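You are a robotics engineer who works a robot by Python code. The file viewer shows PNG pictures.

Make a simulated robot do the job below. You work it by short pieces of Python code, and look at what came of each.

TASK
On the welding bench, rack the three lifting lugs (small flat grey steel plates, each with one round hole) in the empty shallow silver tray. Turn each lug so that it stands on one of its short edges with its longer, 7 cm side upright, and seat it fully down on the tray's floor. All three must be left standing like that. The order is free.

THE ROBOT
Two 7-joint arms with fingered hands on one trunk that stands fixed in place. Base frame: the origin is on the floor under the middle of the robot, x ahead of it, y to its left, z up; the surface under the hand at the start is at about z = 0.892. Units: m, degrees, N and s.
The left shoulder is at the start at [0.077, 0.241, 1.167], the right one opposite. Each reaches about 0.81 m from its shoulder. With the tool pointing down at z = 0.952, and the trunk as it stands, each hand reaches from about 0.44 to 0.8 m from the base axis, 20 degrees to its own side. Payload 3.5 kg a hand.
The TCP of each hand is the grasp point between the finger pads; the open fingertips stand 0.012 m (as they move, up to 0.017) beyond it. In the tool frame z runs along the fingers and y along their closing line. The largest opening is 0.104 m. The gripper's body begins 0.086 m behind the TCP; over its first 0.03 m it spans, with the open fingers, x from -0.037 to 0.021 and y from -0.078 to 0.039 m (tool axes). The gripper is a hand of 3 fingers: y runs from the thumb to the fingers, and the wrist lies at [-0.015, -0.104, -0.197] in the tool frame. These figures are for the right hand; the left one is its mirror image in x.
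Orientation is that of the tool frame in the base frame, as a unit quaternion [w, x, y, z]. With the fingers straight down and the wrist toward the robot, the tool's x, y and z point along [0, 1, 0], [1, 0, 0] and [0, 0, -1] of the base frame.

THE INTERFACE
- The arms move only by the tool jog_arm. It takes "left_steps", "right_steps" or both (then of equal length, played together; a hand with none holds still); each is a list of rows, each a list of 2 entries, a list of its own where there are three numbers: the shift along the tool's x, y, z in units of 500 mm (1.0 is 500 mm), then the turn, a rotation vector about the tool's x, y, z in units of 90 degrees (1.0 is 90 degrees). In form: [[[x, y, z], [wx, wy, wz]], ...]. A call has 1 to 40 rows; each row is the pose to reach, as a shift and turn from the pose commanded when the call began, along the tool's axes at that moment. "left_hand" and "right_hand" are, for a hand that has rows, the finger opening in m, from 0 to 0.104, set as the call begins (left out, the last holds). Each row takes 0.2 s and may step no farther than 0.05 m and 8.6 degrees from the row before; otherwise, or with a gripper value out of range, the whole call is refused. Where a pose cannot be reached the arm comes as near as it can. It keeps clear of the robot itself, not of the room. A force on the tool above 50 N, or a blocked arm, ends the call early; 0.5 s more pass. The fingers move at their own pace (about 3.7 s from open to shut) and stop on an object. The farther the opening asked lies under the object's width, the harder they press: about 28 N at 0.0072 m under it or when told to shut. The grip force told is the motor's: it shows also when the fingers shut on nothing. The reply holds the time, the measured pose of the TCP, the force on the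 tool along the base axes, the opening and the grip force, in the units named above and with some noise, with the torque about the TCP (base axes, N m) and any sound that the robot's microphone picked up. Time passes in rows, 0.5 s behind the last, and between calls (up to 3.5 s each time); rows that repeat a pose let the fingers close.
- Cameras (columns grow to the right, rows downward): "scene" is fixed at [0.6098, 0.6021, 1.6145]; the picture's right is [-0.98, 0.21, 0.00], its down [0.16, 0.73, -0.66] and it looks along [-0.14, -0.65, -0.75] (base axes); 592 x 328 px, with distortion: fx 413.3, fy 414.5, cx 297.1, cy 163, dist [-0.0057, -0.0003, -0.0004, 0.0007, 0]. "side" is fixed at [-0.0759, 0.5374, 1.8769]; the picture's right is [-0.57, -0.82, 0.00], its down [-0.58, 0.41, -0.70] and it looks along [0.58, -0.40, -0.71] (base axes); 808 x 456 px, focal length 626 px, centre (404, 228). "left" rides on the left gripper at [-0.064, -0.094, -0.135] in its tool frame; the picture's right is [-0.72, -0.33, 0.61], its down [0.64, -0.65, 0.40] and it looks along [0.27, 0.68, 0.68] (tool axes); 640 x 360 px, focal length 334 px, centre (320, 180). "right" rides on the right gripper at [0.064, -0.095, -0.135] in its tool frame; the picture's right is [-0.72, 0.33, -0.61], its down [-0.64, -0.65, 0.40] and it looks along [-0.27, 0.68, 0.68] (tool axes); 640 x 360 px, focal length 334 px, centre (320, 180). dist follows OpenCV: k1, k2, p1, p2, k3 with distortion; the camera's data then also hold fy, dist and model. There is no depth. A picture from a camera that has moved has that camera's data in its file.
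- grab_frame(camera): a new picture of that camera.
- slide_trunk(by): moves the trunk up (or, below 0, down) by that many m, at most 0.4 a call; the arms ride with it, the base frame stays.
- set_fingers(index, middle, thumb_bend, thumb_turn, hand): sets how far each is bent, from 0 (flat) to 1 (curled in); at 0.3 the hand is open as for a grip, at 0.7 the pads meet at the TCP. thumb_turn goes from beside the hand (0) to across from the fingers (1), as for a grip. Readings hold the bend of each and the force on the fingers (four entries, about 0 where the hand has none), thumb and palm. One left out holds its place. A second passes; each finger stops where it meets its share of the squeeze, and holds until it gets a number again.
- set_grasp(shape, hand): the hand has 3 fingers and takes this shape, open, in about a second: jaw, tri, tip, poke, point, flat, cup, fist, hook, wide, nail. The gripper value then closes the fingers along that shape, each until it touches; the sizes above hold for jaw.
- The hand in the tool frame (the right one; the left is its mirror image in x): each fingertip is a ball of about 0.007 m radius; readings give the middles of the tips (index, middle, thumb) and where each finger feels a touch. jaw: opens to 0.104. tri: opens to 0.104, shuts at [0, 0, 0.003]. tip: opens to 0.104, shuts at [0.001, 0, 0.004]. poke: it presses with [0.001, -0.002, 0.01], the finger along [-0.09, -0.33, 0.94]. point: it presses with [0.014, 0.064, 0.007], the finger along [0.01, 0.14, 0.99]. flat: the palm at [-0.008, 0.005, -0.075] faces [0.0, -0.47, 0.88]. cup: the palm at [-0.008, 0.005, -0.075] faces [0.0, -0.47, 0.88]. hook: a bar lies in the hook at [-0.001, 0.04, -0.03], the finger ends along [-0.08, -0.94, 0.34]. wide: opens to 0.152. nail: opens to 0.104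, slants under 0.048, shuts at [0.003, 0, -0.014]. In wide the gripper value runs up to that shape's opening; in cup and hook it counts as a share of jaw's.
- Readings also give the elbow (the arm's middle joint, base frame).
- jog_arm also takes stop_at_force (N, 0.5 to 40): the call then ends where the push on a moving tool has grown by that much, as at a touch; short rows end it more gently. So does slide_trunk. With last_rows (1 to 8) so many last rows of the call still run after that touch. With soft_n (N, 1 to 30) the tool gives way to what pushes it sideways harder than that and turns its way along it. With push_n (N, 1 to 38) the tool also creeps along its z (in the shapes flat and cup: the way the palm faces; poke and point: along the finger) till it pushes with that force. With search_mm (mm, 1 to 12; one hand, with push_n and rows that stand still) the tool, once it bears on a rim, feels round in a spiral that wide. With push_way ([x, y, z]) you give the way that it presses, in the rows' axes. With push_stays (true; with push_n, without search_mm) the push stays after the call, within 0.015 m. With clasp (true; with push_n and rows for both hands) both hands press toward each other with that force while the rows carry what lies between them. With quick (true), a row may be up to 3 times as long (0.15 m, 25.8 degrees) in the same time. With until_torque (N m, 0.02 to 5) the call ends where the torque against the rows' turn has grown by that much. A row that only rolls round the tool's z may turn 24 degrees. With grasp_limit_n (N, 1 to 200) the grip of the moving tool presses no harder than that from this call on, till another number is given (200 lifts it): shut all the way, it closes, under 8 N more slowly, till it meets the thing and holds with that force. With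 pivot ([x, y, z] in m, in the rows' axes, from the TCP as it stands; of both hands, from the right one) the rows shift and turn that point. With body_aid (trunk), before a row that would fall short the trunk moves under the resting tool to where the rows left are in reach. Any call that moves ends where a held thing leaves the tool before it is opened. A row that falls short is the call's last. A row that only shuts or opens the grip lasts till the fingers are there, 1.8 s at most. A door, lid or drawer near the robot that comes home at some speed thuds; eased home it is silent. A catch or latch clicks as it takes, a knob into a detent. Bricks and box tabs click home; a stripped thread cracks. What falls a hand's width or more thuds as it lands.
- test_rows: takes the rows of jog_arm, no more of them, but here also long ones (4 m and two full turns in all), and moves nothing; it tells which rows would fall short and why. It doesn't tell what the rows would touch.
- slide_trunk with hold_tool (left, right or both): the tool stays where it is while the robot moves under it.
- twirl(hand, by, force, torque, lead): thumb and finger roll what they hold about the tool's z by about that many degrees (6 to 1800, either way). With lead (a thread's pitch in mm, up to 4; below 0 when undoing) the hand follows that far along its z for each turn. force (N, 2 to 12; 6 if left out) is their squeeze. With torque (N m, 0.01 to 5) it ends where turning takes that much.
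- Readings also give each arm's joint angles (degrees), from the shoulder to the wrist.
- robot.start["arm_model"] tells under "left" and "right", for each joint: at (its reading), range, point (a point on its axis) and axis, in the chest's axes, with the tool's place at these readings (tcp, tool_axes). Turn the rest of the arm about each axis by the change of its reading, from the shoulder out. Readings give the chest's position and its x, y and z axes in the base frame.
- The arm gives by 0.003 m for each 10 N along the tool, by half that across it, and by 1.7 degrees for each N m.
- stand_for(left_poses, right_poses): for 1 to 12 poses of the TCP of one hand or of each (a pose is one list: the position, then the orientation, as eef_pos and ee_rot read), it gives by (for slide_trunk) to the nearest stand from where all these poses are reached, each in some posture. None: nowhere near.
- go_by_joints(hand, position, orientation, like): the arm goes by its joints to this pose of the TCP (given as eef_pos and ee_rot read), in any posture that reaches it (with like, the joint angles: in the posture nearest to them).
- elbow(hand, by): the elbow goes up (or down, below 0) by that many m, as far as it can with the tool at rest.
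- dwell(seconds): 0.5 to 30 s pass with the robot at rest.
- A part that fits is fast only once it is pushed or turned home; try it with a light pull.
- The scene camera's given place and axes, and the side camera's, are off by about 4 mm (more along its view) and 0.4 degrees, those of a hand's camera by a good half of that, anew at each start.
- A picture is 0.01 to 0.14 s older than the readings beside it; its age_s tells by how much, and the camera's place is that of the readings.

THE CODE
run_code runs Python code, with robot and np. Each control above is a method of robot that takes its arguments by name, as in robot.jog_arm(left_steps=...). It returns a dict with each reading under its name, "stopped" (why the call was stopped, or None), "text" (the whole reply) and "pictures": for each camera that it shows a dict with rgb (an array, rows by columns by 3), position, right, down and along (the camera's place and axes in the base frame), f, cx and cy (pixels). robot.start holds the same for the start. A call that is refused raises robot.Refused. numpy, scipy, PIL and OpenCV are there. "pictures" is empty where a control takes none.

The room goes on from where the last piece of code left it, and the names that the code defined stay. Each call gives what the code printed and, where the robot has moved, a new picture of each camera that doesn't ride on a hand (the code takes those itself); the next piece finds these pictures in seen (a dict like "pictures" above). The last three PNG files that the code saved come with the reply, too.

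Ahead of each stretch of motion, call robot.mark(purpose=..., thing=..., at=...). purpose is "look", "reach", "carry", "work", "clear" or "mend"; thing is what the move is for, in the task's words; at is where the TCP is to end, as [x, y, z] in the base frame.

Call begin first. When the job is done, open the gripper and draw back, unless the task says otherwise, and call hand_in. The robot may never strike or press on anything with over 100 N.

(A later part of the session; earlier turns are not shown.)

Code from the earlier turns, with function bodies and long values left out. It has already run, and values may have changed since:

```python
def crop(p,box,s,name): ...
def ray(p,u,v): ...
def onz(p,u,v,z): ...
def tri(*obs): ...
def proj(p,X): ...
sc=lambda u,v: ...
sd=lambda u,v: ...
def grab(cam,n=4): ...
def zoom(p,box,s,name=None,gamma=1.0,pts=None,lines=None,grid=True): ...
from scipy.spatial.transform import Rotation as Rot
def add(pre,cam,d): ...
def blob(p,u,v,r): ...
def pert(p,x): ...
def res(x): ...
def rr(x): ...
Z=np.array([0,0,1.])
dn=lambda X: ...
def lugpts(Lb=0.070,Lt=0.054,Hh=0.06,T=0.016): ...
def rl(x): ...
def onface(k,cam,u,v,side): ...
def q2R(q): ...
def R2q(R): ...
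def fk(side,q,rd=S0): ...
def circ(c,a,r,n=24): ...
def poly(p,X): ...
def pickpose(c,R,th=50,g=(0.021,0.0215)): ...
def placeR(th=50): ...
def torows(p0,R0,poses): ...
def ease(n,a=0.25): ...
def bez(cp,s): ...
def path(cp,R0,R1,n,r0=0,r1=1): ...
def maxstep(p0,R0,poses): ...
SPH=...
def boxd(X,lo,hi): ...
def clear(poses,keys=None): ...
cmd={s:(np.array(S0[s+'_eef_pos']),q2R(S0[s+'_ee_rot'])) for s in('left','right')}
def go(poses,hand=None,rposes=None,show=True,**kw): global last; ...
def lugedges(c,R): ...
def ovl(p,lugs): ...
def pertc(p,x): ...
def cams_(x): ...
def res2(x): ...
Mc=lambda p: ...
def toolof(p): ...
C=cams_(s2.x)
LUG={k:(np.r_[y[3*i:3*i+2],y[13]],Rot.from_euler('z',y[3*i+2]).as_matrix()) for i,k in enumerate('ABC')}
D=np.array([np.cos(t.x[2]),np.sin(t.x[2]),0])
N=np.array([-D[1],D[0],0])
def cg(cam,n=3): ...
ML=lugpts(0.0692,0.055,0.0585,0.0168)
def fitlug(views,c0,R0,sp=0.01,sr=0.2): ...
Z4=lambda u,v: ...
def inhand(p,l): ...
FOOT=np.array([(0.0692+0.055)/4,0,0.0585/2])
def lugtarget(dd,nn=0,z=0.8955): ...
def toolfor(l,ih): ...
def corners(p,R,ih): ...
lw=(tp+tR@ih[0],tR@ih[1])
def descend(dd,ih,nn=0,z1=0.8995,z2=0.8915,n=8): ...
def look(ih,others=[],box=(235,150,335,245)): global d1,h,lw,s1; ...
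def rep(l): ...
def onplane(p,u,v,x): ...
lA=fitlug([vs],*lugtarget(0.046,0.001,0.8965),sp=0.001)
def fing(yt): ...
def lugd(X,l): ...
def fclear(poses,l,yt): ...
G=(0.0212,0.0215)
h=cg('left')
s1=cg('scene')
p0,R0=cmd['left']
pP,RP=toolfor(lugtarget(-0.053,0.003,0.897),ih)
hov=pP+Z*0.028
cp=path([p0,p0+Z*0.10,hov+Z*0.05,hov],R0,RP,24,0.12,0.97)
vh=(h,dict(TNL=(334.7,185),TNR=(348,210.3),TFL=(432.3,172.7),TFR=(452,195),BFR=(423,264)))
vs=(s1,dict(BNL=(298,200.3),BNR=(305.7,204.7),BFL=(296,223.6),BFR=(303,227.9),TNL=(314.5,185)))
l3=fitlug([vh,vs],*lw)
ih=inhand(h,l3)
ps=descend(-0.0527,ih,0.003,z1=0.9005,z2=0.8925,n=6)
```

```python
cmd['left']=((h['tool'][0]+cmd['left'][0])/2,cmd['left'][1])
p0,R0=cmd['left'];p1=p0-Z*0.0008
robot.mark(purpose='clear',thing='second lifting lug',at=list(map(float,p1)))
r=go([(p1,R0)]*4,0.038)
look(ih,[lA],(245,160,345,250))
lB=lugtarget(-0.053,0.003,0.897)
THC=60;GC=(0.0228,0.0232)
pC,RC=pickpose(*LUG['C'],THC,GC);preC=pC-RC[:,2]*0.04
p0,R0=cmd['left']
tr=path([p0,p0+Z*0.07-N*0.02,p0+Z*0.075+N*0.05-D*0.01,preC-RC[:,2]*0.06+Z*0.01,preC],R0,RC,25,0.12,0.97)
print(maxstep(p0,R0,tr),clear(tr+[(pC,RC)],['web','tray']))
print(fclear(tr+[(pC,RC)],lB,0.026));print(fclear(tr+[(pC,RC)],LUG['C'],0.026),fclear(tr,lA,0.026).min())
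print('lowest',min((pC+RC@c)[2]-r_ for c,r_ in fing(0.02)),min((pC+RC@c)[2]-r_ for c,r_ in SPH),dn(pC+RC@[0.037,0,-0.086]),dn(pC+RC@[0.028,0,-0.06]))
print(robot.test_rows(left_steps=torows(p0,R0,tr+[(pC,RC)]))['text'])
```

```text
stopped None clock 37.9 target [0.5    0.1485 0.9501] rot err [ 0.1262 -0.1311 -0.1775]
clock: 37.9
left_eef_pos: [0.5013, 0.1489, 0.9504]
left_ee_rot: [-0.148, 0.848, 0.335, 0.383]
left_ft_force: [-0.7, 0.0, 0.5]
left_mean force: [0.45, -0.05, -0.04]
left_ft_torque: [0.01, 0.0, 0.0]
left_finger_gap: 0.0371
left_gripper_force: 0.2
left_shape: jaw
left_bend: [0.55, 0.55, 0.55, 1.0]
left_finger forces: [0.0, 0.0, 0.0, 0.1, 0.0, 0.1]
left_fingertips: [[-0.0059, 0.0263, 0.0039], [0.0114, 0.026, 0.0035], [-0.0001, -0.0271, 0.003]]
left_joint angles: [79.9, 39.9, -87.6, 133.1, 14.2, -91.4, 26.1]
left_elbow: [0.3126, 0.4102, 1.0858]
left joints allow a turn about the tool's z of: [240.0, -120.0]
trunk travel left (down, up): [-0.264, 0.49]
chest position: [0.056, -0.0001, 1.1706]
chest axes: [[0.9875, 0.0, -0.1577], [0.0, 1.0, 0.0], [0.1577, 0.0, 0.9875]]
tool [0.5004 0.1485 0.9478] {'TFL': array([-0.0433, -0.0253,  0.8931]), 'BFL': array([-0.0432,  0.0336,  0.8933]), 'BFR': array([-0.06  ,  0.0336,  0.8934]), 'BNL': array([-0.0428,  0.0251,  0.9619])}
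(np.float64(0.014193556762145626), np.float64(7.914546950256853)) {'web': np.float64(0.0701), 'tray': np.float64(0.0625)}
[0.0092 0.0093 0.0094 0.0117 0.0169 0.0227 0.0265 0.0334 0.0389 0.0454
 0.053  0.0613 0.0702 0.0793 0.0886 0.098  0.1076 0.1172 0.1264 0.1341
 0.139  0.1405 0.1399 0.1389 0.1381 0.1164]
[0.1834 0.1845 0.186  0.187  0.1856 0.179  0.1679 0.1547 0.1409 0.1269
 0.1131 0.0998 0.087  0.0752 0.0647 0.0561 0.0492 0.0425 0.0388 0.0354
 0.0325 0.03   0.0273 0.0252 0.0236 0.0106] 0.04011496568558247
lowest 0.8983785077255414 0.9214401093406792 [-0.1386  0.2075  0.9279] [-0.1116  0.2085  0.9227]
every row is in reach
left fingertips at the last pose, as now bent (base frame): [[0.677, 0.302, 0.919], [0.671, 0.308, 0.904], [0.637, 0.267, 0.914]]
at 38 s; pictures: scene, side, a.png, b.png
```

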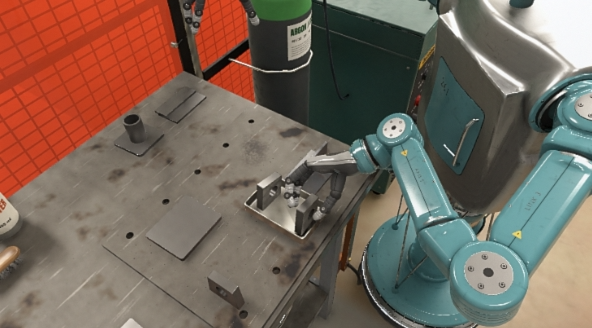

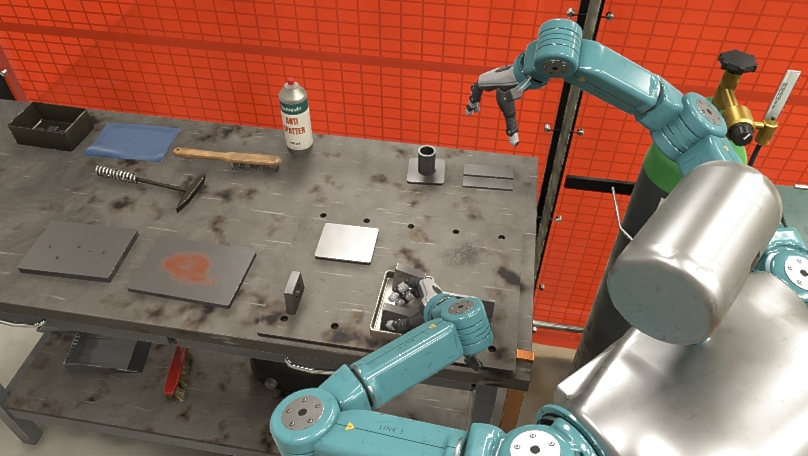

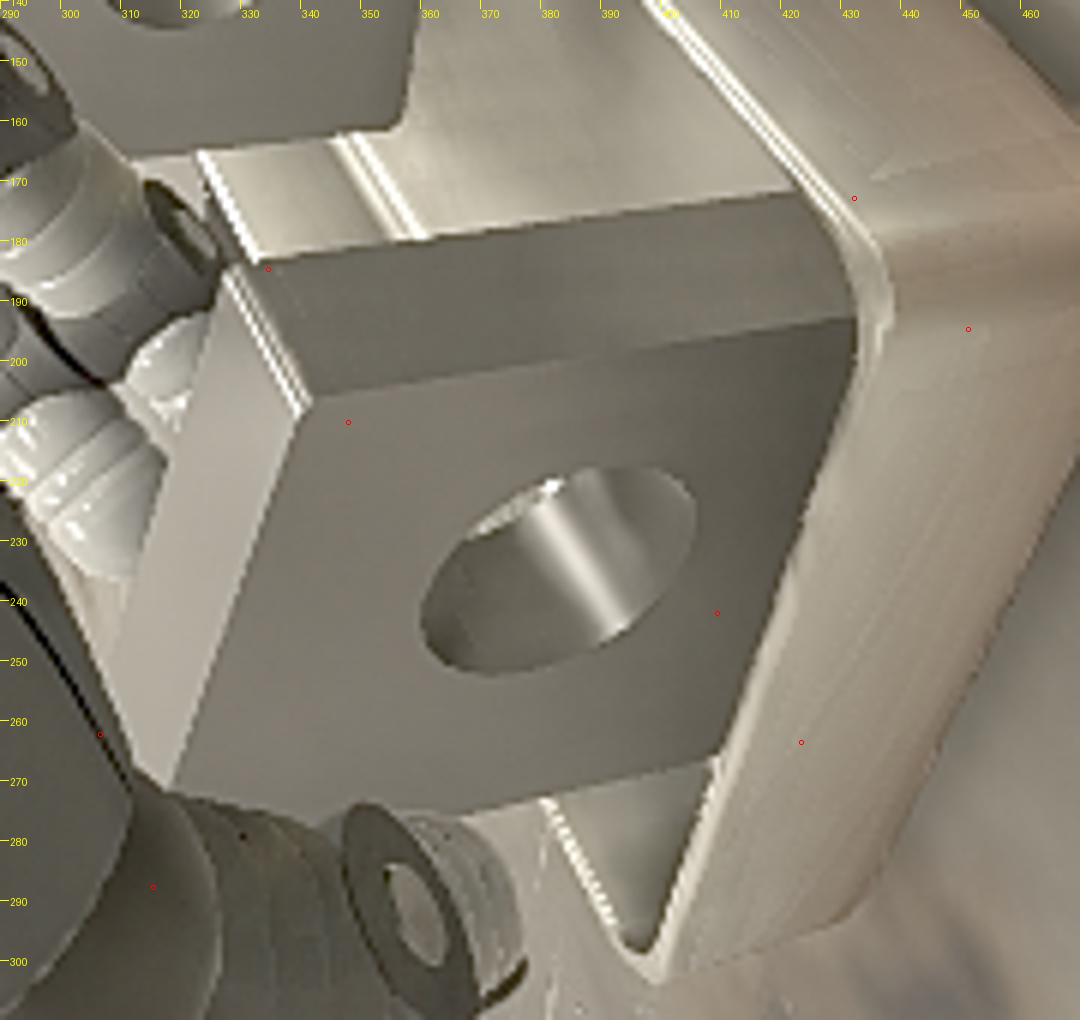

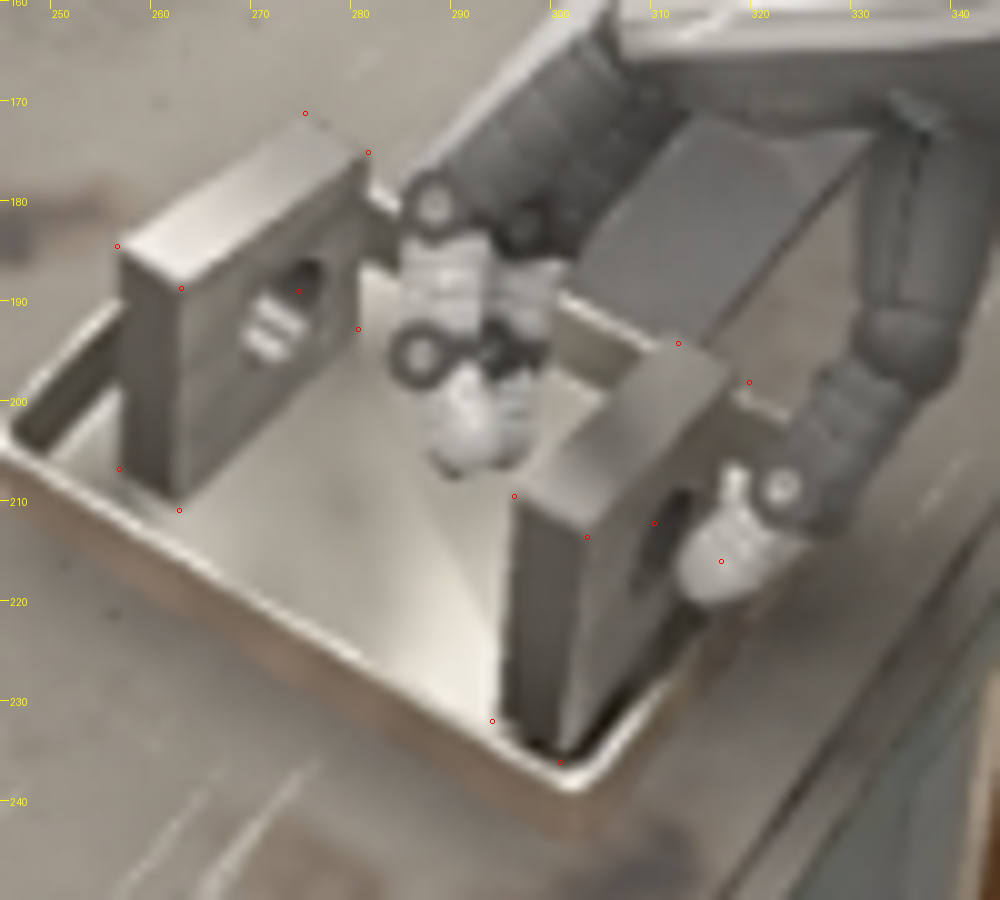

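```python
robot.mark(purpose='reach',thing='third lifting lug',at=list(map(float,pC)))
r=go(tr,0.038)
h=cg('left');print(h['tool'][0]);zoom(h,(290,170,510,330),5,'a.png',0.65,pts=proj(h,np.array([LUG[k][0]+LUG[k][1]@q for q in ML.values() for k in 'C'])))
s1=cg('scene',5);zoom(s1,(245,160,345,250),10,'b.png',0.7)
d1=cg('side',5);zoom(d1,(362,255,442,350),10,'c.png',0.7)
```

```text
stopped None clock 43.2 target [0.6295 0.3113 0.9369] rot err [-0.2853 -0.3075 -0.1363]
clock: 43.2
left_eef_pos: [0.6304, 0.3122, 0.9354]
left_ee_rot: [0.466, 0.324, 0.802, -0.188]
left_ft_force: [-1.1, -0.2, 0.1]
left_ft_torque: [-0.02, 0.0, -0.01]
left_finger_gap: 0.0372
left_gripper_force: 0.0
left_shape: jaw
left_bend: [0.55, 0.55, 0.55, 1.0]
left_finger forces: [0.1, 0.0, 0.1, 0.0, 0.1, 0.1]
left_fingertips: [[-0.0059, 0.0263, 0.0039], [0.0114, 0.026, 0.0035], [-0.0001, -0.0271, 0.003]]
left_joint angles: [42.1, 61.0, -45.0, 104.7, 13.7, -36.7, 128.9]
left_elbow: [0.1857, 0.4939, 1.0391]
left joints allow a turn about the tool's z of: [150.0, -140.0]
trunk travel left (down, up): [-0.264, 0.49]
chest position: [0.0562, -0.0001, 1.17]
chest axes: [[0.9874, 0.0, -0.1582], [0.0, 1.0, 0.0], [0.1582, 0.0, 0.9874]]
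[0.6306 0.3128 0.9361]
at 43 s; pictures: scene, side, a.png, b.png, c.png
```

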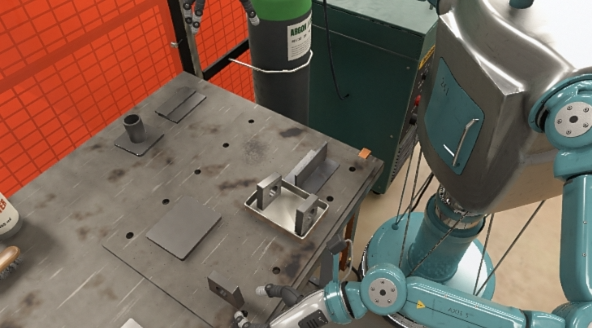

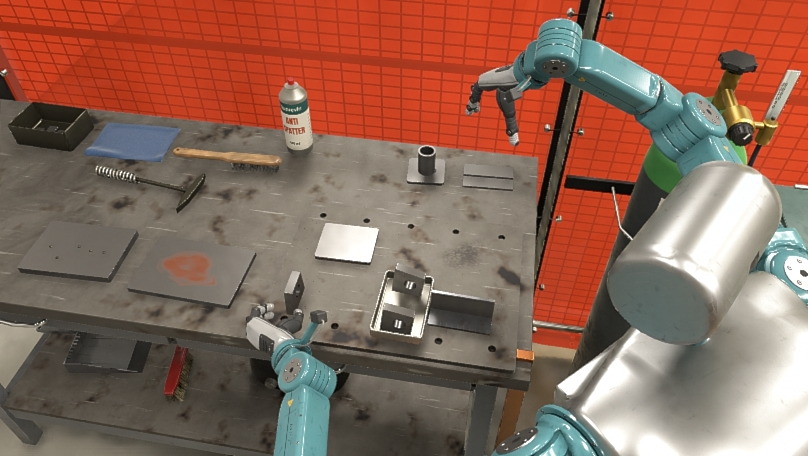

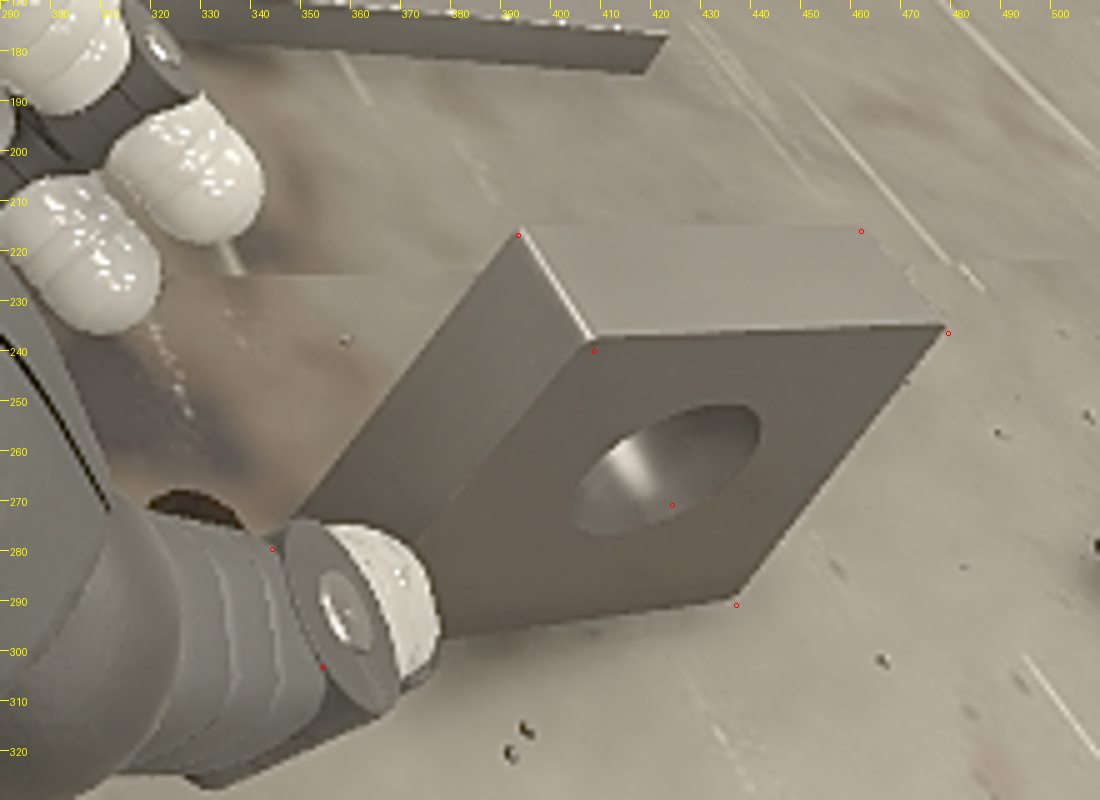

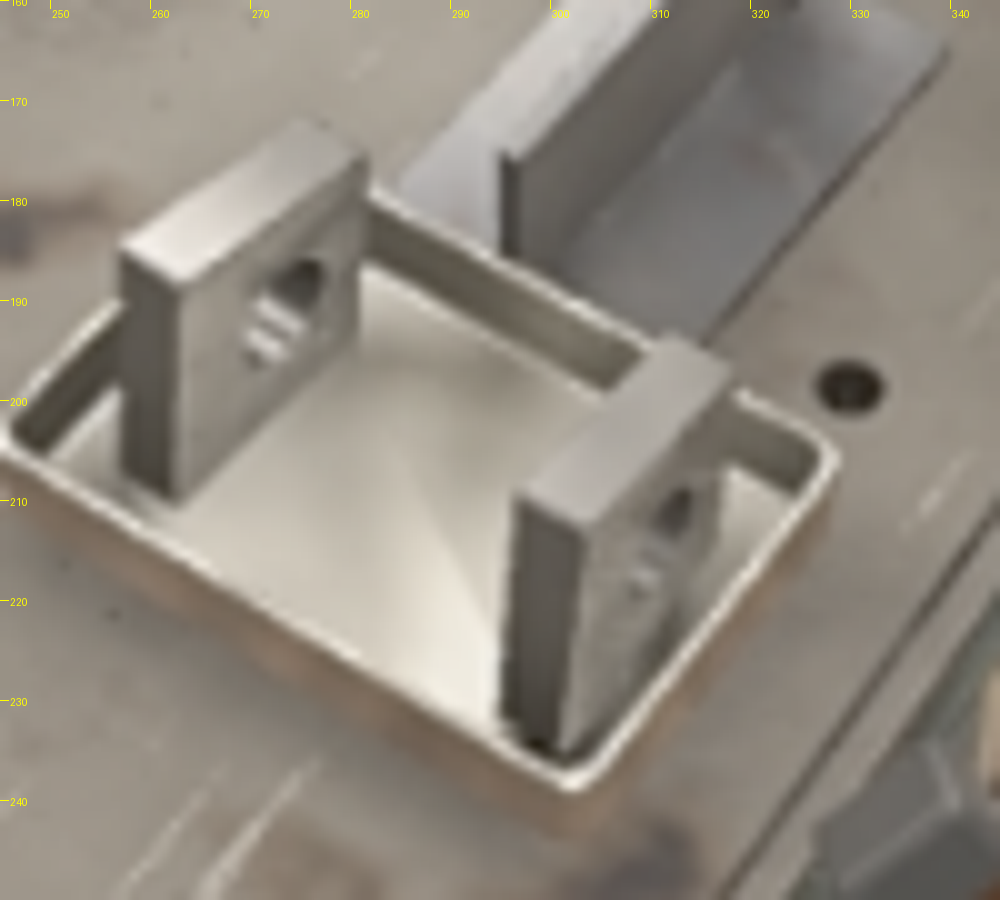

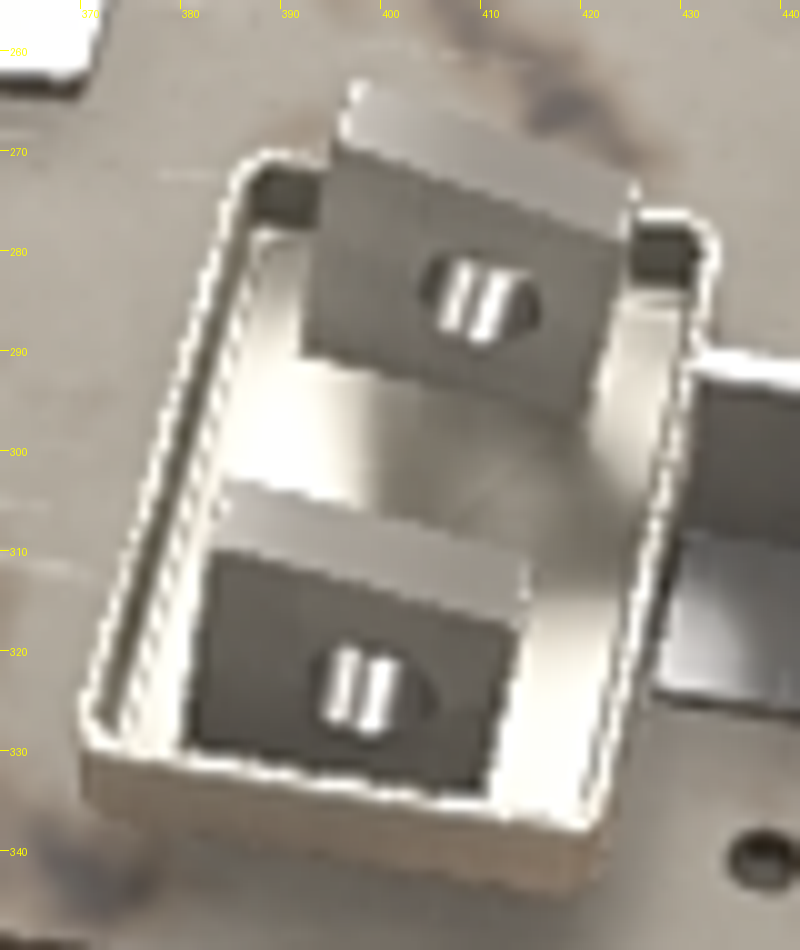

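```python
lA=fitlug([(s1,dict(BNL=(256.6,184.8),BNR=(263,188.8),BFL=(256.8,207.2),BFR=(262.8,210.9),TNL=(275.6,171.5),TNR=(282,175.2),TFR=(281,193.5))),
 (d1,dict(BNL=(397.3,262.5),BNR=(395.3,268.8),TNL=(426.2,272.8),TNR=(424.5,279.7),BFR=(392,290.3),TFR=(420.2,297.7)))],*lA);rep(lA)
lB=fitlug([(s1,dict(BNL=(296.3,208.7),BNR=(303.7,213),TNL=(311.5,193),TNR=(318.6,196.8),BFL=(294.6,231.3),BFR=(301.2,235.6))),
 (d1,dict(BNL=(384.8,302.5),BNR=(382.8,309.5),TNL=(415.2,310.8),TNR=(413.8,318.3)))],*lB);rep(lB)
lc=fitlug([(h,dict(TNL=(393.6,215),TNR=(408.5,237.8),TFL=(462,214.8),TFR=(479.4,234.6),BFR=(437,289.2)))],*LUG['C'],0.0015,0.005)
ihc=(RC.T@(LUG['C'][0]-pC)+[0,-0.0008,0],RC.T@LUG['C'][1])
def lt2(dd,nn,z,yaw):
    c,R=lugtarget(dd,nn,z);ft=c+R@FOOT;R=Rot.from_euler('z',yaw,degrees=True).as_matrix()@R;return ft-R@FOOT,R
for dm in(-0.005,-0.0065,-0.008):
  for nn in (0,-0.004):
    for yaw in (0,5):
      pm=toolfor(lt2(dm,nn,0.897,yaw),ihc);print(dm,nn,yaw,fclear([pm],lA,0.019),fclear([pm],lB,0.019))
```

```text
shift(lug axes) [0.0008 0.0009 0.0004] rot [ 1.0171  0.6124 -0.589 ] rms px 0.28142290375808293
{'TFL': array([ 0.0518, -0.029 ,  0.8962]), 'TFR': array([ 0.035 , -0.0278,  0.8964]), 'BFL': array([0.0559, 0.0298, 0.8955]), 'BFR': array([0.0392, 0.031 , 0.8957]), 'BNL': array([0.0561, 0.0222, 0.9643])}
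off about D,N,Z -0.605200312992694 0.6567645393050647 -4.064559133103305
shift(lug axes) [ 0.0012  0.0014 -0.0012] rot [-2.1721 -0.3627 -0.3449] rms px 0.2575110729811458
{'TFL': array([-0.0412, -0.025 ,  0.8963]), 'TFR': array([-0.058 , -0.0256,  0.8963]), 'BFL': array([-0.0434,  0.0339,  0.8959]), 'BFR': array([-0.0602,  0.0332,  0.8959]), 'BNL': array([-0.043 ,  0.026 ,  0.9646])}
off about D,N,Z -0.3626697402428048 0.08072655817436386 2.1978827500949025
shift(lug axes) [0.0003 0.0011 0.0004] rot [-0.0289  0.0393 -0.061 ] rms px 0.1572112250586498
-0.005 0 0 [0.0034] [0.0043]
-0.005 0 5 [0.0031] [0.0053]
-0.005 -0.004 0 [0.0036] [0.0047]
-0.005 -0.004 5 [0.0035] [0.0057]
-0.0065 0 0 [0.0047] [0.0031]
-0.0065 0 5 [0.0043] [0.0041]
-0.0065 -0.004 0 [0.0049] [0.0035]
-0.0065 -0.004 5 [0.0046] [0.0044]
-0.008 0 0 [0.006] [0.0019]
-0.008 0 5 [0.0056] [0.0028]
-0.008 -0.004 0 [0.0062] [0.0022]
-0.008 -0.004 5 [0.0059] [0.0029]
at 43 s; pictures: none, as the robot has not moved
```

```python
off=lc[0]-LUG['C'][0]
cmd['left']=(h['tool'][0]-off,h['tool'][1]);print(cmd['left'][0])
p0,R0=cmd['left']
robot.mark(purpose='reach',thing='third lifting lug',at=list(map(float,pC)))
r=go(path([p0,pC],R0,RC,6),0.032)
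if not r['stopped'] and np.linalg.norm(r['left_ft_force'])<3:
    r=go([(pC,RC)],0.0)
ih=ihc
look(ih,[],(195,245,295,325))
```

```text
[0.6296 0.3122 0.9357]
stopped None clock 44.7 target [0.6543 0.2871 0.9169] rot err [-0.0268 -0.1987 -0.2857]
clock: 44.7
left_eef_pos: [0.6532, 0.2863, 0.917]
left_ee_rot: [0.464, 0.324, 0.802, -0.19]
left_ft_force: [-0.2, 0.0, 0.3]
left_ft_torque: [0.0, 0.01, -0.01]
left_finger_gap: 0.031
left_gripper_force: 0.1
left_shape: jaw
left_bend: [0.58, 0.58, 0.58, 1.0]
left_finger forces: [0.0, 0.1, 0.1, 0.1, 0.0, 0.0]
left_fingertips: [[-0.0062, 0.0226, 0.0039], [0.011, 0.0233, 0.0045], [0.0, -0.0237, 0.0034]]
left_joint angles: [44.1, 53.0, -46.2, 98.9, 10.7, -37.7, 126.8]
left_elbow: [0.2058, 0.4707, 1.0165]
left joints allow a turn about the tool's z of: [130.0, -150.0]
trunk travel left (down, up): [-0.264, 0.49]
chest position: [0.0562, -0.0002, 1.17]
chest axes: [[0.9874, 0.0, -0.1583], [0.0, 1.0, 0.0001], [0.1583, -0.0001, 0.9874]]
stopped None clock 46.4 target [0.6543 0.2871 0.9169] rot err [-0.2108 -0.3392 -0.007 ]
clock: 46.4
left_eef_pos: [0.6534, 0.2865, 0.9171]
left_ee_rot: [0.466, 0.325, 0.801, -0.188]
left_ft_force: [0.2, 0.3, -0.3]
left_mean force: [0.29, 0.2, 0.38]
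left_ft_torque: [0.01, -0.01, 0.01]
left_finger_gap: 0.0109
left_gripper_force: 28.3
left_shape: jaw
left_bend: [0.66, 0.65, 0.66, 1.0]
left_finger forces: [15.4, 9.5, 0.0, 0.0, 24.8, 0.1]
left_fingertips: [[-0.0058, 0.0127, 0.0032], [0.0113, 0.0131, 0.0034], [0.0004, -0.0119, 0.0014]]
left_touch: [[-0.0062, 0.0085, 0.0022], [0.011, 0.0089, 0.0038], [0.0, -0.0071, 0.0021]]
left_joint angles: [44.0, 53.0, -46.2, 98.9, 10.6, -37.7, 126.8]
left_elbow: [0.2075, 0.471, 1.0169]
left joints allow a turn about the tool's z of: [130.0, -150.0]
trunk travel left (down, up): [-0.264, 0.49]
chest position: [0.0562, -0.0001, 1.17]
chest axes: [[0.9874, 0.0, -0.1582], [0.0, 1.0, 0.0], [0.1582, 0.0, 0.9874]]
tool [0.6532 0.2863 0.9174] {'TFL': array([0.0069, 0.2193, 0.9512]), 'BFL': array([0.0143, 0.2196, 0.8927]), 'BFR': array([0.0149, 0.2029, 0.8927]), 'BNL': array([-0.0549,  0.2169,  0.8925])}
at 46 s; pictures: scene, side, a.png, b.png
```

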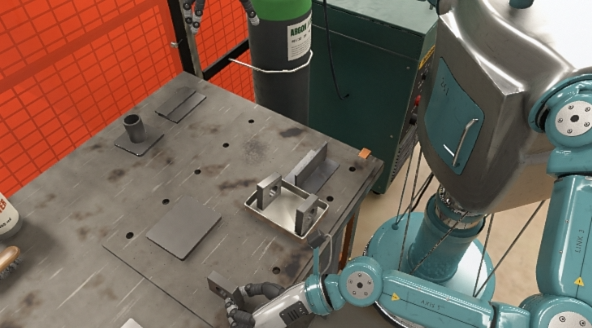

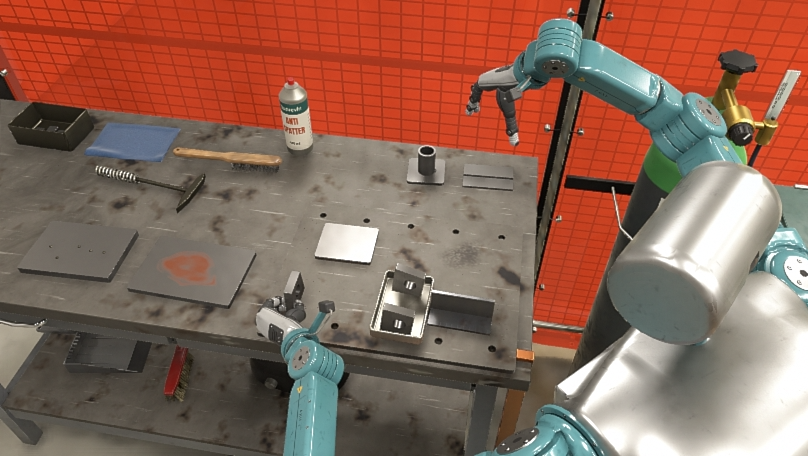

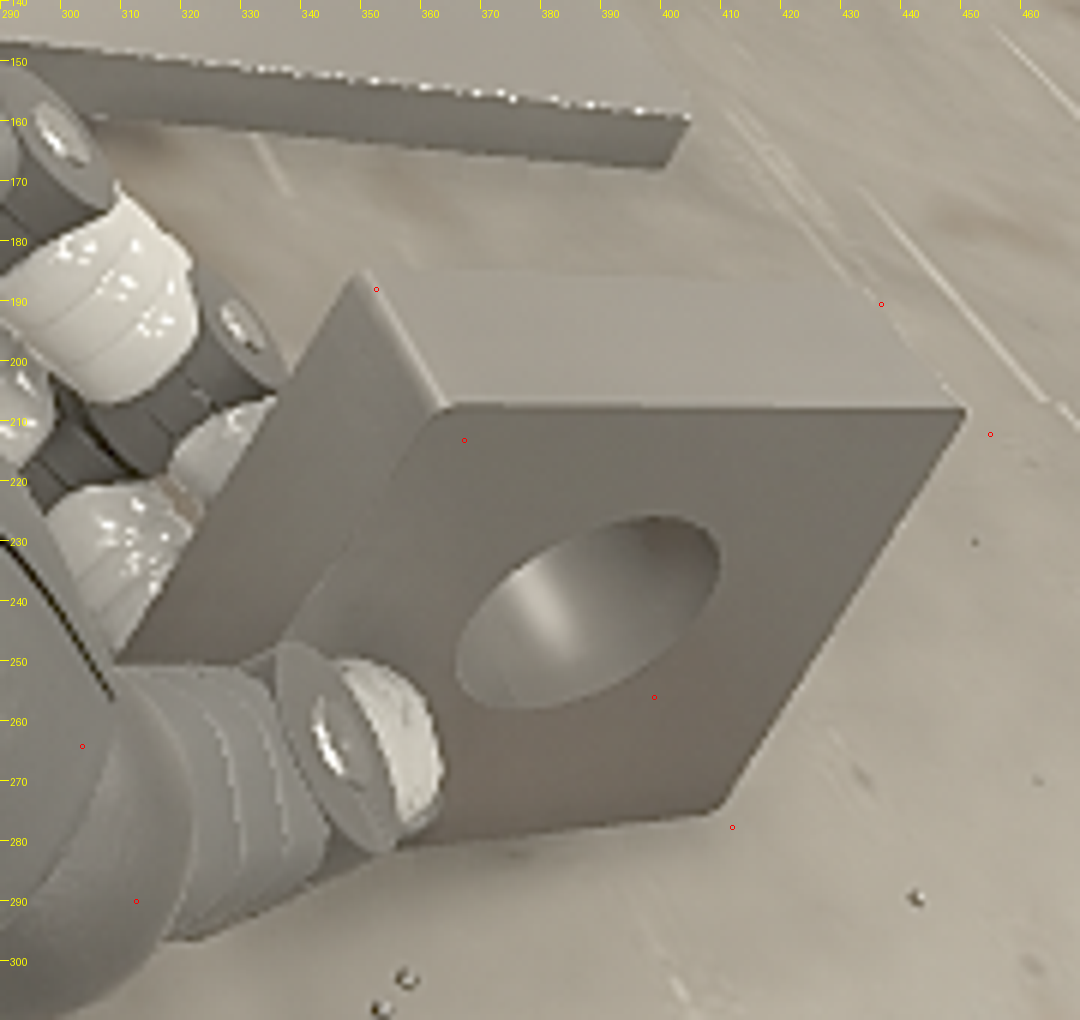

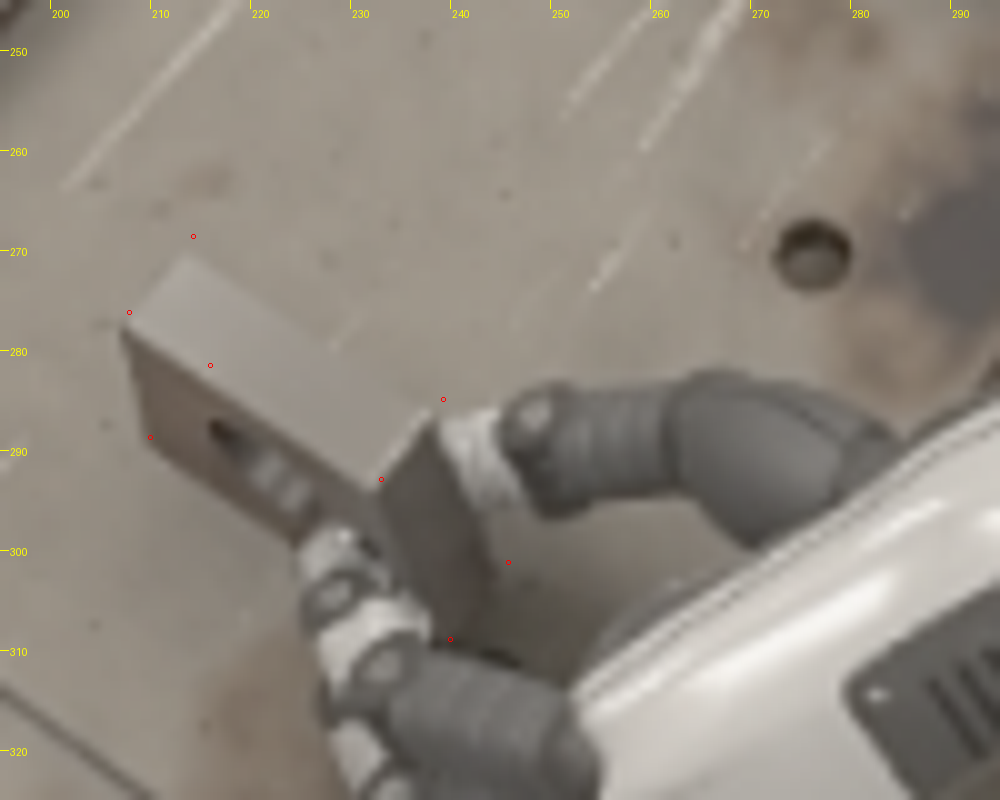

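```python
l1=fitlug([(h,dict(TNL=(350,184.3),TNR=(364,207.7),TFL=(433.5,187.5),TFR=(451.5,208),BFR=(409.3,275.2)))],*lw,0.002,0.01)
ih=inhand(h,l1);print('touches',[ih[1].T@(np.array(q)-ih[0]) for q in last['left_touch']])
pP,RP=toolfor(lt2(-0.0055,-0.004,0.8962,1),ih)
hov=pP+Z*0.033
cmd['left']=h['tool'];p0,R0=cmd['left']
cp=path([p0,p0+Z*0.10,hov+Z*0.03+N*0.08,hov],R0,RP,28,0.09,0.82)
print(maxstep(p0,R0,cp),clear(cp+[(pP,RP)],['web','tray']))
def lugpts_w(p,R,ih):
    E=lugedges(p+R@ih[0],R@ih[1])[:12];return [a+(b-a)*s_ for a,b in E for s_ in np.linspace(0,1,6)]
print('lug-lug',[round(float(min(lugd(q,l) for q in lugpts_w(p,R,ih) for l in(lA,lB))),3) for p,R in cp])
print(fclear(cp+[(pP,RP)],lA,0.013)[-8:],fclear(cp+[(pP,RP)],lB,0.012)[-8:])
for p,R in cp[::3]:
    cs=np.array([dn(q) for q in corners(p,R,ih).values()]);print(cs.min(0),cs.max(0))
print(robot.test_rows(left_steps=torows(p0,R0,cp+[(pP,RP)]))['text'])
```

```text
shift(lug axes) [-0.0007  0.0022  0.0002] rot [-0.6404  0.2633 -0.111 ] rms px 0.28072468439837234
touches [array([-0.0202,  0.0068,  0.029 ]), array([-0.0274,  0.0073,  0.0132]), array([-0.0234, -0.0088,  0.0235])]
(np.float64(0.012186946948428454), np.float64(7.7657497337106225)) {'web': np.float64(0.0507), 'tray': np.float64(0.0717)}
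lug-lug [0.169, 0.169, 0.169, 0.169, 0.168, 0.166, 0.158, 0.145, 0.131, 0.117, 0.103, 0.09, 0.077, 0.065, 0.056, 0.047, 0.038, 0.032, 0.032, 0.03, 0.029, 0.028, 0.027, 0.027, 0.027, 0.027, 0.028, 0.028]
[0.0357 0.034  0.0328 0.0319 0.0312 0.0308 0.0305 0.0089] [0.028  0.0268 0.0266 0.0263 0.0259 0.0256 0.0254 0.0071]
[-0.0557  0.2024  0.8947] [0.0141 0.222  0.9535]
[-0.0557  0.201   0.9081] [0.0137 0.2196 0.9685]
[-0.0567  0.1776  0.927 ] [0.0165 0.2119 0.9986]
[-0.0542  0.1361  0.9368] [0.0248 0.1918 1.0195]
[-0.0474  0.0943  0.9394] [0.0262 0.1627 1.0249]
[-0.0374  0.0582  0.9399] [0.0203 0.1285 1.0194]
[-0.0255  0.0295  0.941 ] [0.0089 0.0908 1.0119]
[-0.0167 -0.005   0.9392] [0.0026 0.0603 1.0082]
[-0.0146 -0.0309  0.9325] [0.0034 0.035  1.0012]
[-0.0144 -0.0402  0.9292] [0.0035 0.0256 0.9979]
every row is in reach
left fingertips at the last pose, as now bent (base frame): [[0.531, 0.099, 0.947], [0.542, 0.109, 0.956], [0.517, 0.12, 0.951]]
at 46 s; pictures: scene, side
```

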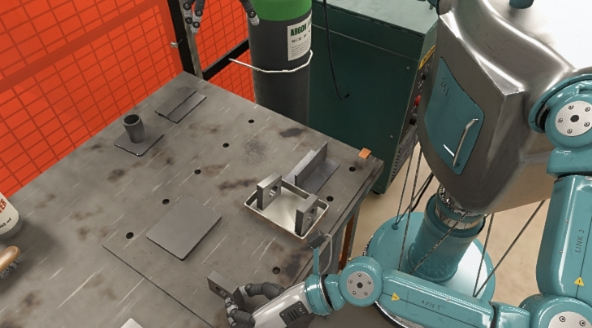

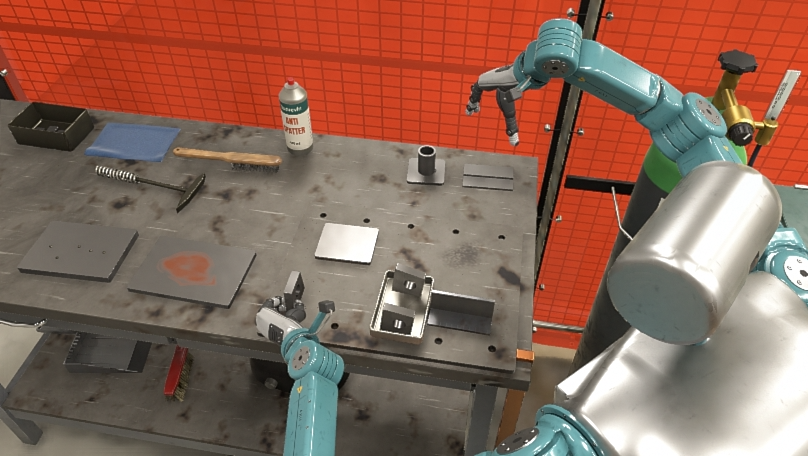

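```python
mA,mB=fclear(cp,lA,0.013).min(),fclear(cp,lB,0.013).min();print(mA,mB)
assert min(mA,mB)>0.02
robot.mark(purpose='carry',thing='third lifting lug',at=list(map(float,pP)))
r=go(cp)
look(ih,[lA,lB],(240,150,340,245))
zoom(d1,(362,245,442,350),9,'c.png',0.7,pts=proj(d1,np.array([lw[0]+lw[1]@q for q in ML.values()])))
```

```text
0.030511997745598193 0.024704481698958572
stopped None clock 52.2 target [0.5235 0.1094 0.9856] rot err [-0.0078 -0.4867  0.0825]
clock: 52.2
left_eef_pos: [0.524, 0.1115, 0.9853]
left_ee_rot: [-0.116, 0.882, 0.355, 0.288]
left_ft_force: [-0.4, -0.1, -3.3]
left_ft_torque: [0.03, 0.01, 0.0]
left_finger_gap: 0.0107
left_gripper_force: 27.6
left_shape: jaw
left_bend: [0.66, 0.66, 0.66, 1.0]
left_finger forces: [15.9, 9.1, 0.1, 0.0, 24.8, 0.0]
left_fingertips: [[-0.0058, 0.0127, 0.0032], [0.0119, 0.0135, 0.004], [-0.0009, -0.0128, 0.0024]]
left_touch: [[-0.0062, 0.0086, 0.0032], [0.0104, 0.0079, 0.0047], [-0.0008, -0.0067, 0.0032]]
left_joint angles: [93.0, 35.1, -86.1, 123.4, 36.9, -84.4, 30.7]
left_elbow: [0.3375, 0.3901, 1.1378]
left joints allow a turn about the tool's z of: [210.0, -50.0]
trunk travel left (down, up): [-0.264, 0.49]
chest position: [0.0563, 0.0, 1.1704]
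chest axes: [[0.9874, 0.0, -0.1581], [0.0, 1.0, -0.0001], [0.1581, 0.0001, 0.9874]]
tool [0.5246 0.1114 0.9861] {'TFL': array([ 0.0026, -0.0317,  0.9299]), 'BFL': array([0.0017, 0.0273, 0.9294]), 'BFR': array([-0.0151,  0.027 ,  0.9294]), 'BNL': array([0.002 , 0.0195, 0.9981])}
at 52 s; pictures: scene, side, a.png, b.png, c.png
```

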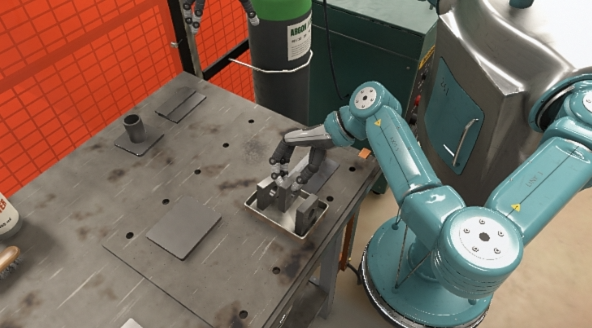

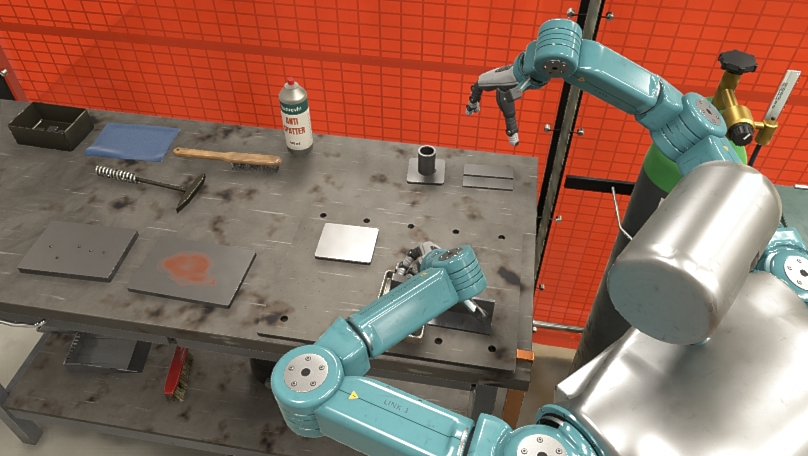

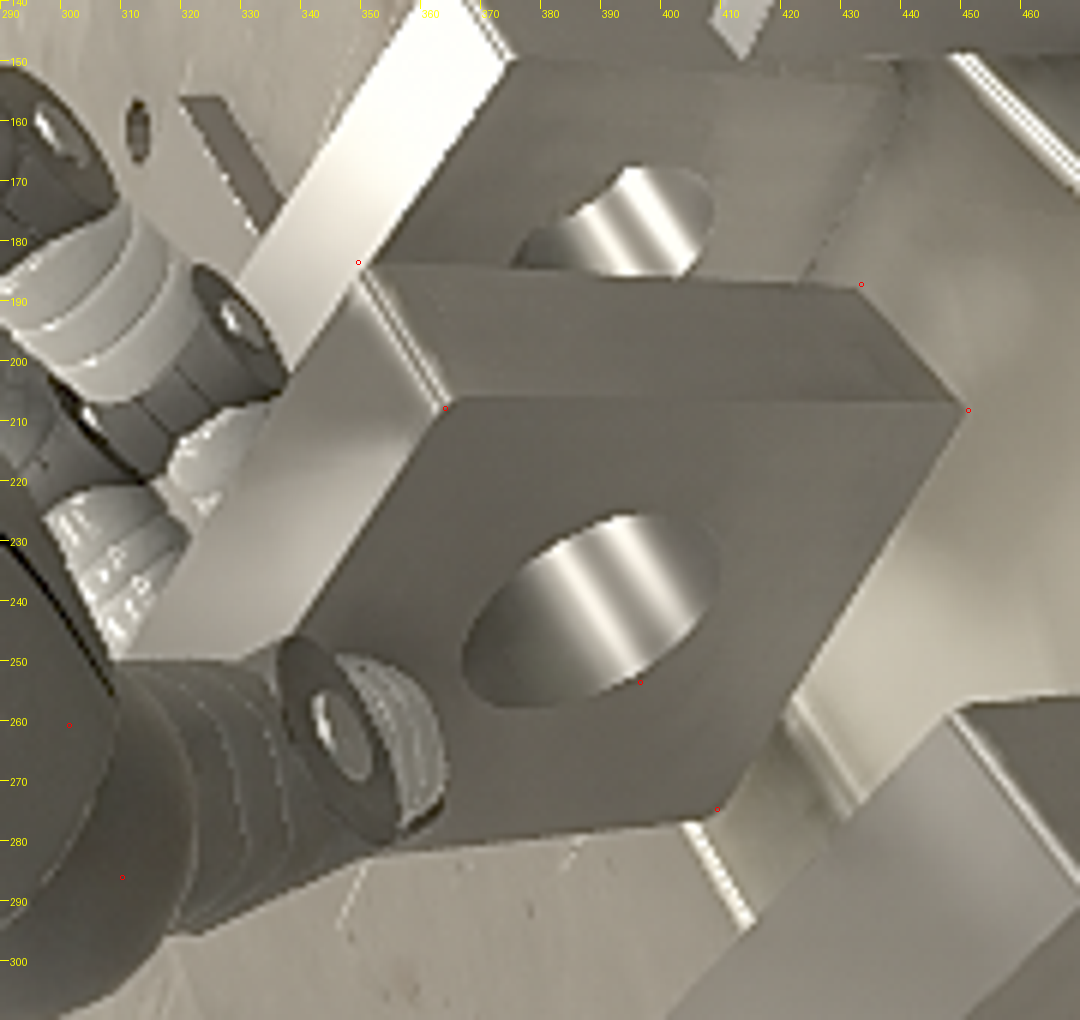

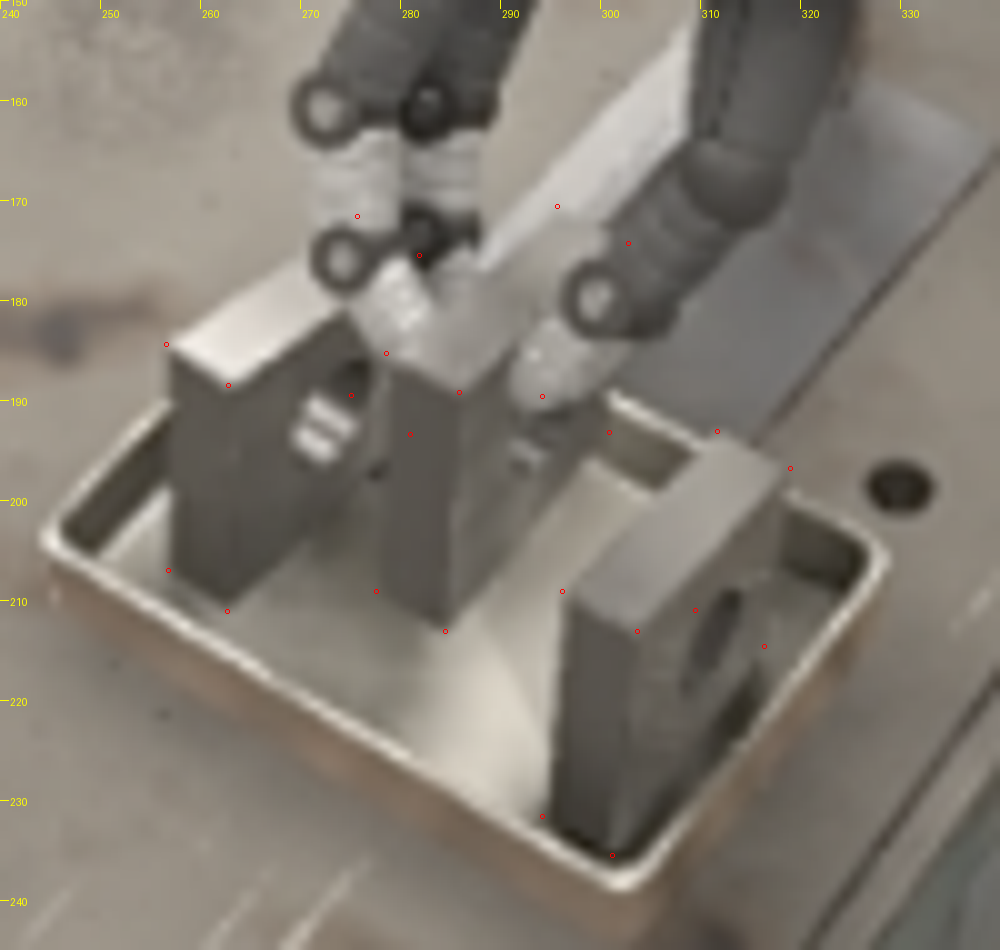

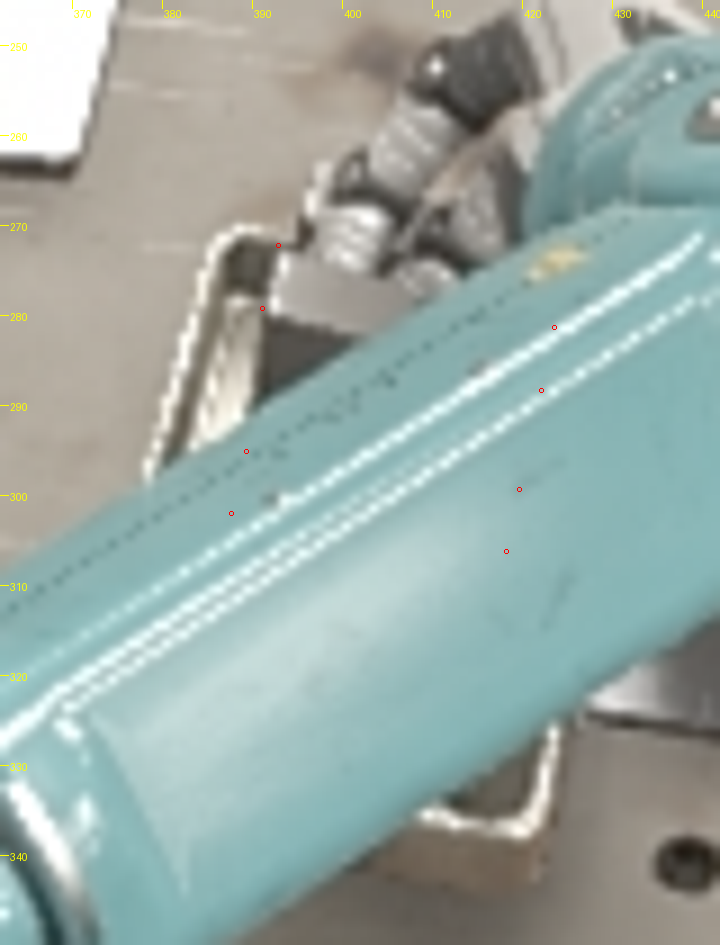

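```python
cmd['left']=((h['tool'][0]+np.array(last['left_eef_pos']))/2,h['tool'][1])
p0,R0=cmd['left']
p1,R1=toolfor(lt2(-0.0052,-0.003,0.9,1),ih)
ps=path([p0,p1],R0,R1,6)+[(p1-Z*s,R1) for s in np.arange(0.001,0.0081,0.001)]
robot.mark(purpose='carry',thing='third lifting lug',at=list(map(float,p1-Z*0.004)))
r=go(ps,stop_at_force=3.5)
look(ih,[lA,lB],(240,150,340,245))
print(fclear([h['tool']],lA,0.02),fclear([h['tool']],lB,0.02))
zoom(h,(0,0,640,360),2,'c.png',0.7,grid=False)
```

```text
stopped stopped in row 12 (left hand): the force on the tool changed by as much as was asked; the commanded pose now lies on the row's line, as far along as the tool got clock 55.3 target [0.5245 0.1099 0.9484] rot err [0.0174 0.1659 0.0008]
clock: 55.3
left_eef_pos: [0.5256, 0.1088, 0.9539]
left_ee_rot: [-0.118, 0.88, 0.355, 0.293]
left_ft_force: [-1.3, 0.6, -3.1]
left_ft_torque: [-0.03, 0.03, 0.0]
left_finger_gap: 0.0104
left_gripper_force: 28.1
left_shape: jaw
left_bend: [0.67, 0.66, 0.66, 1.0]
left_finger forces: [15.8, 9.4, 0.0, 0.0, 25.4, 0.0]
left_fingertips: [[-0.0056, 0.0122, 0.0041], [0.0112, 0.0131, 0.0047], [-0.0012, -0.0114, 0.0036]]
left_touch: [[-0.0063, 0.0086, 0.0034], [0.0107, 0.008, 0.0037], [-0.0018, -0.0065, 0.0027]]
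left_joint angles: [89.1, 34.5, -88.8, 122.5, 30.8, -82.9, 32.0]
left_elbow: [0.3394, 0.3885, 1.1206]
left joints allow a turn about the tool's z of: [210.0, -50.0]
trunk travel left (down, up): [-0.264, 0.49]
chest position: [0.0562, 0.0, 1.1704]
chest axes: [[0.9874, 0.0, -0.158], [0.0, 1.0, -0.0001], [0.158, 0.0001, 0.9874]]
stopped in row 12 (left hand): the force on the tool changed by as much as was asked; the commanded pose now lies on the row's line, as far along as the tool got
tool [0.526  0.1102 0.9533] {'TFL': array([ 0.0045, -0.0309,  0.8968]), 'BFL': array([0.0035, 0.028 , 0.8969]), 'BFR': array([-0.0133,  0.0277,  0.897 ]), 'BNL': array([0.0037, 0.0195, 0.9656])}
[0.0041] [0.0019]
at 55 s; pictures: scene, side, a.png, b.png, c.png
```

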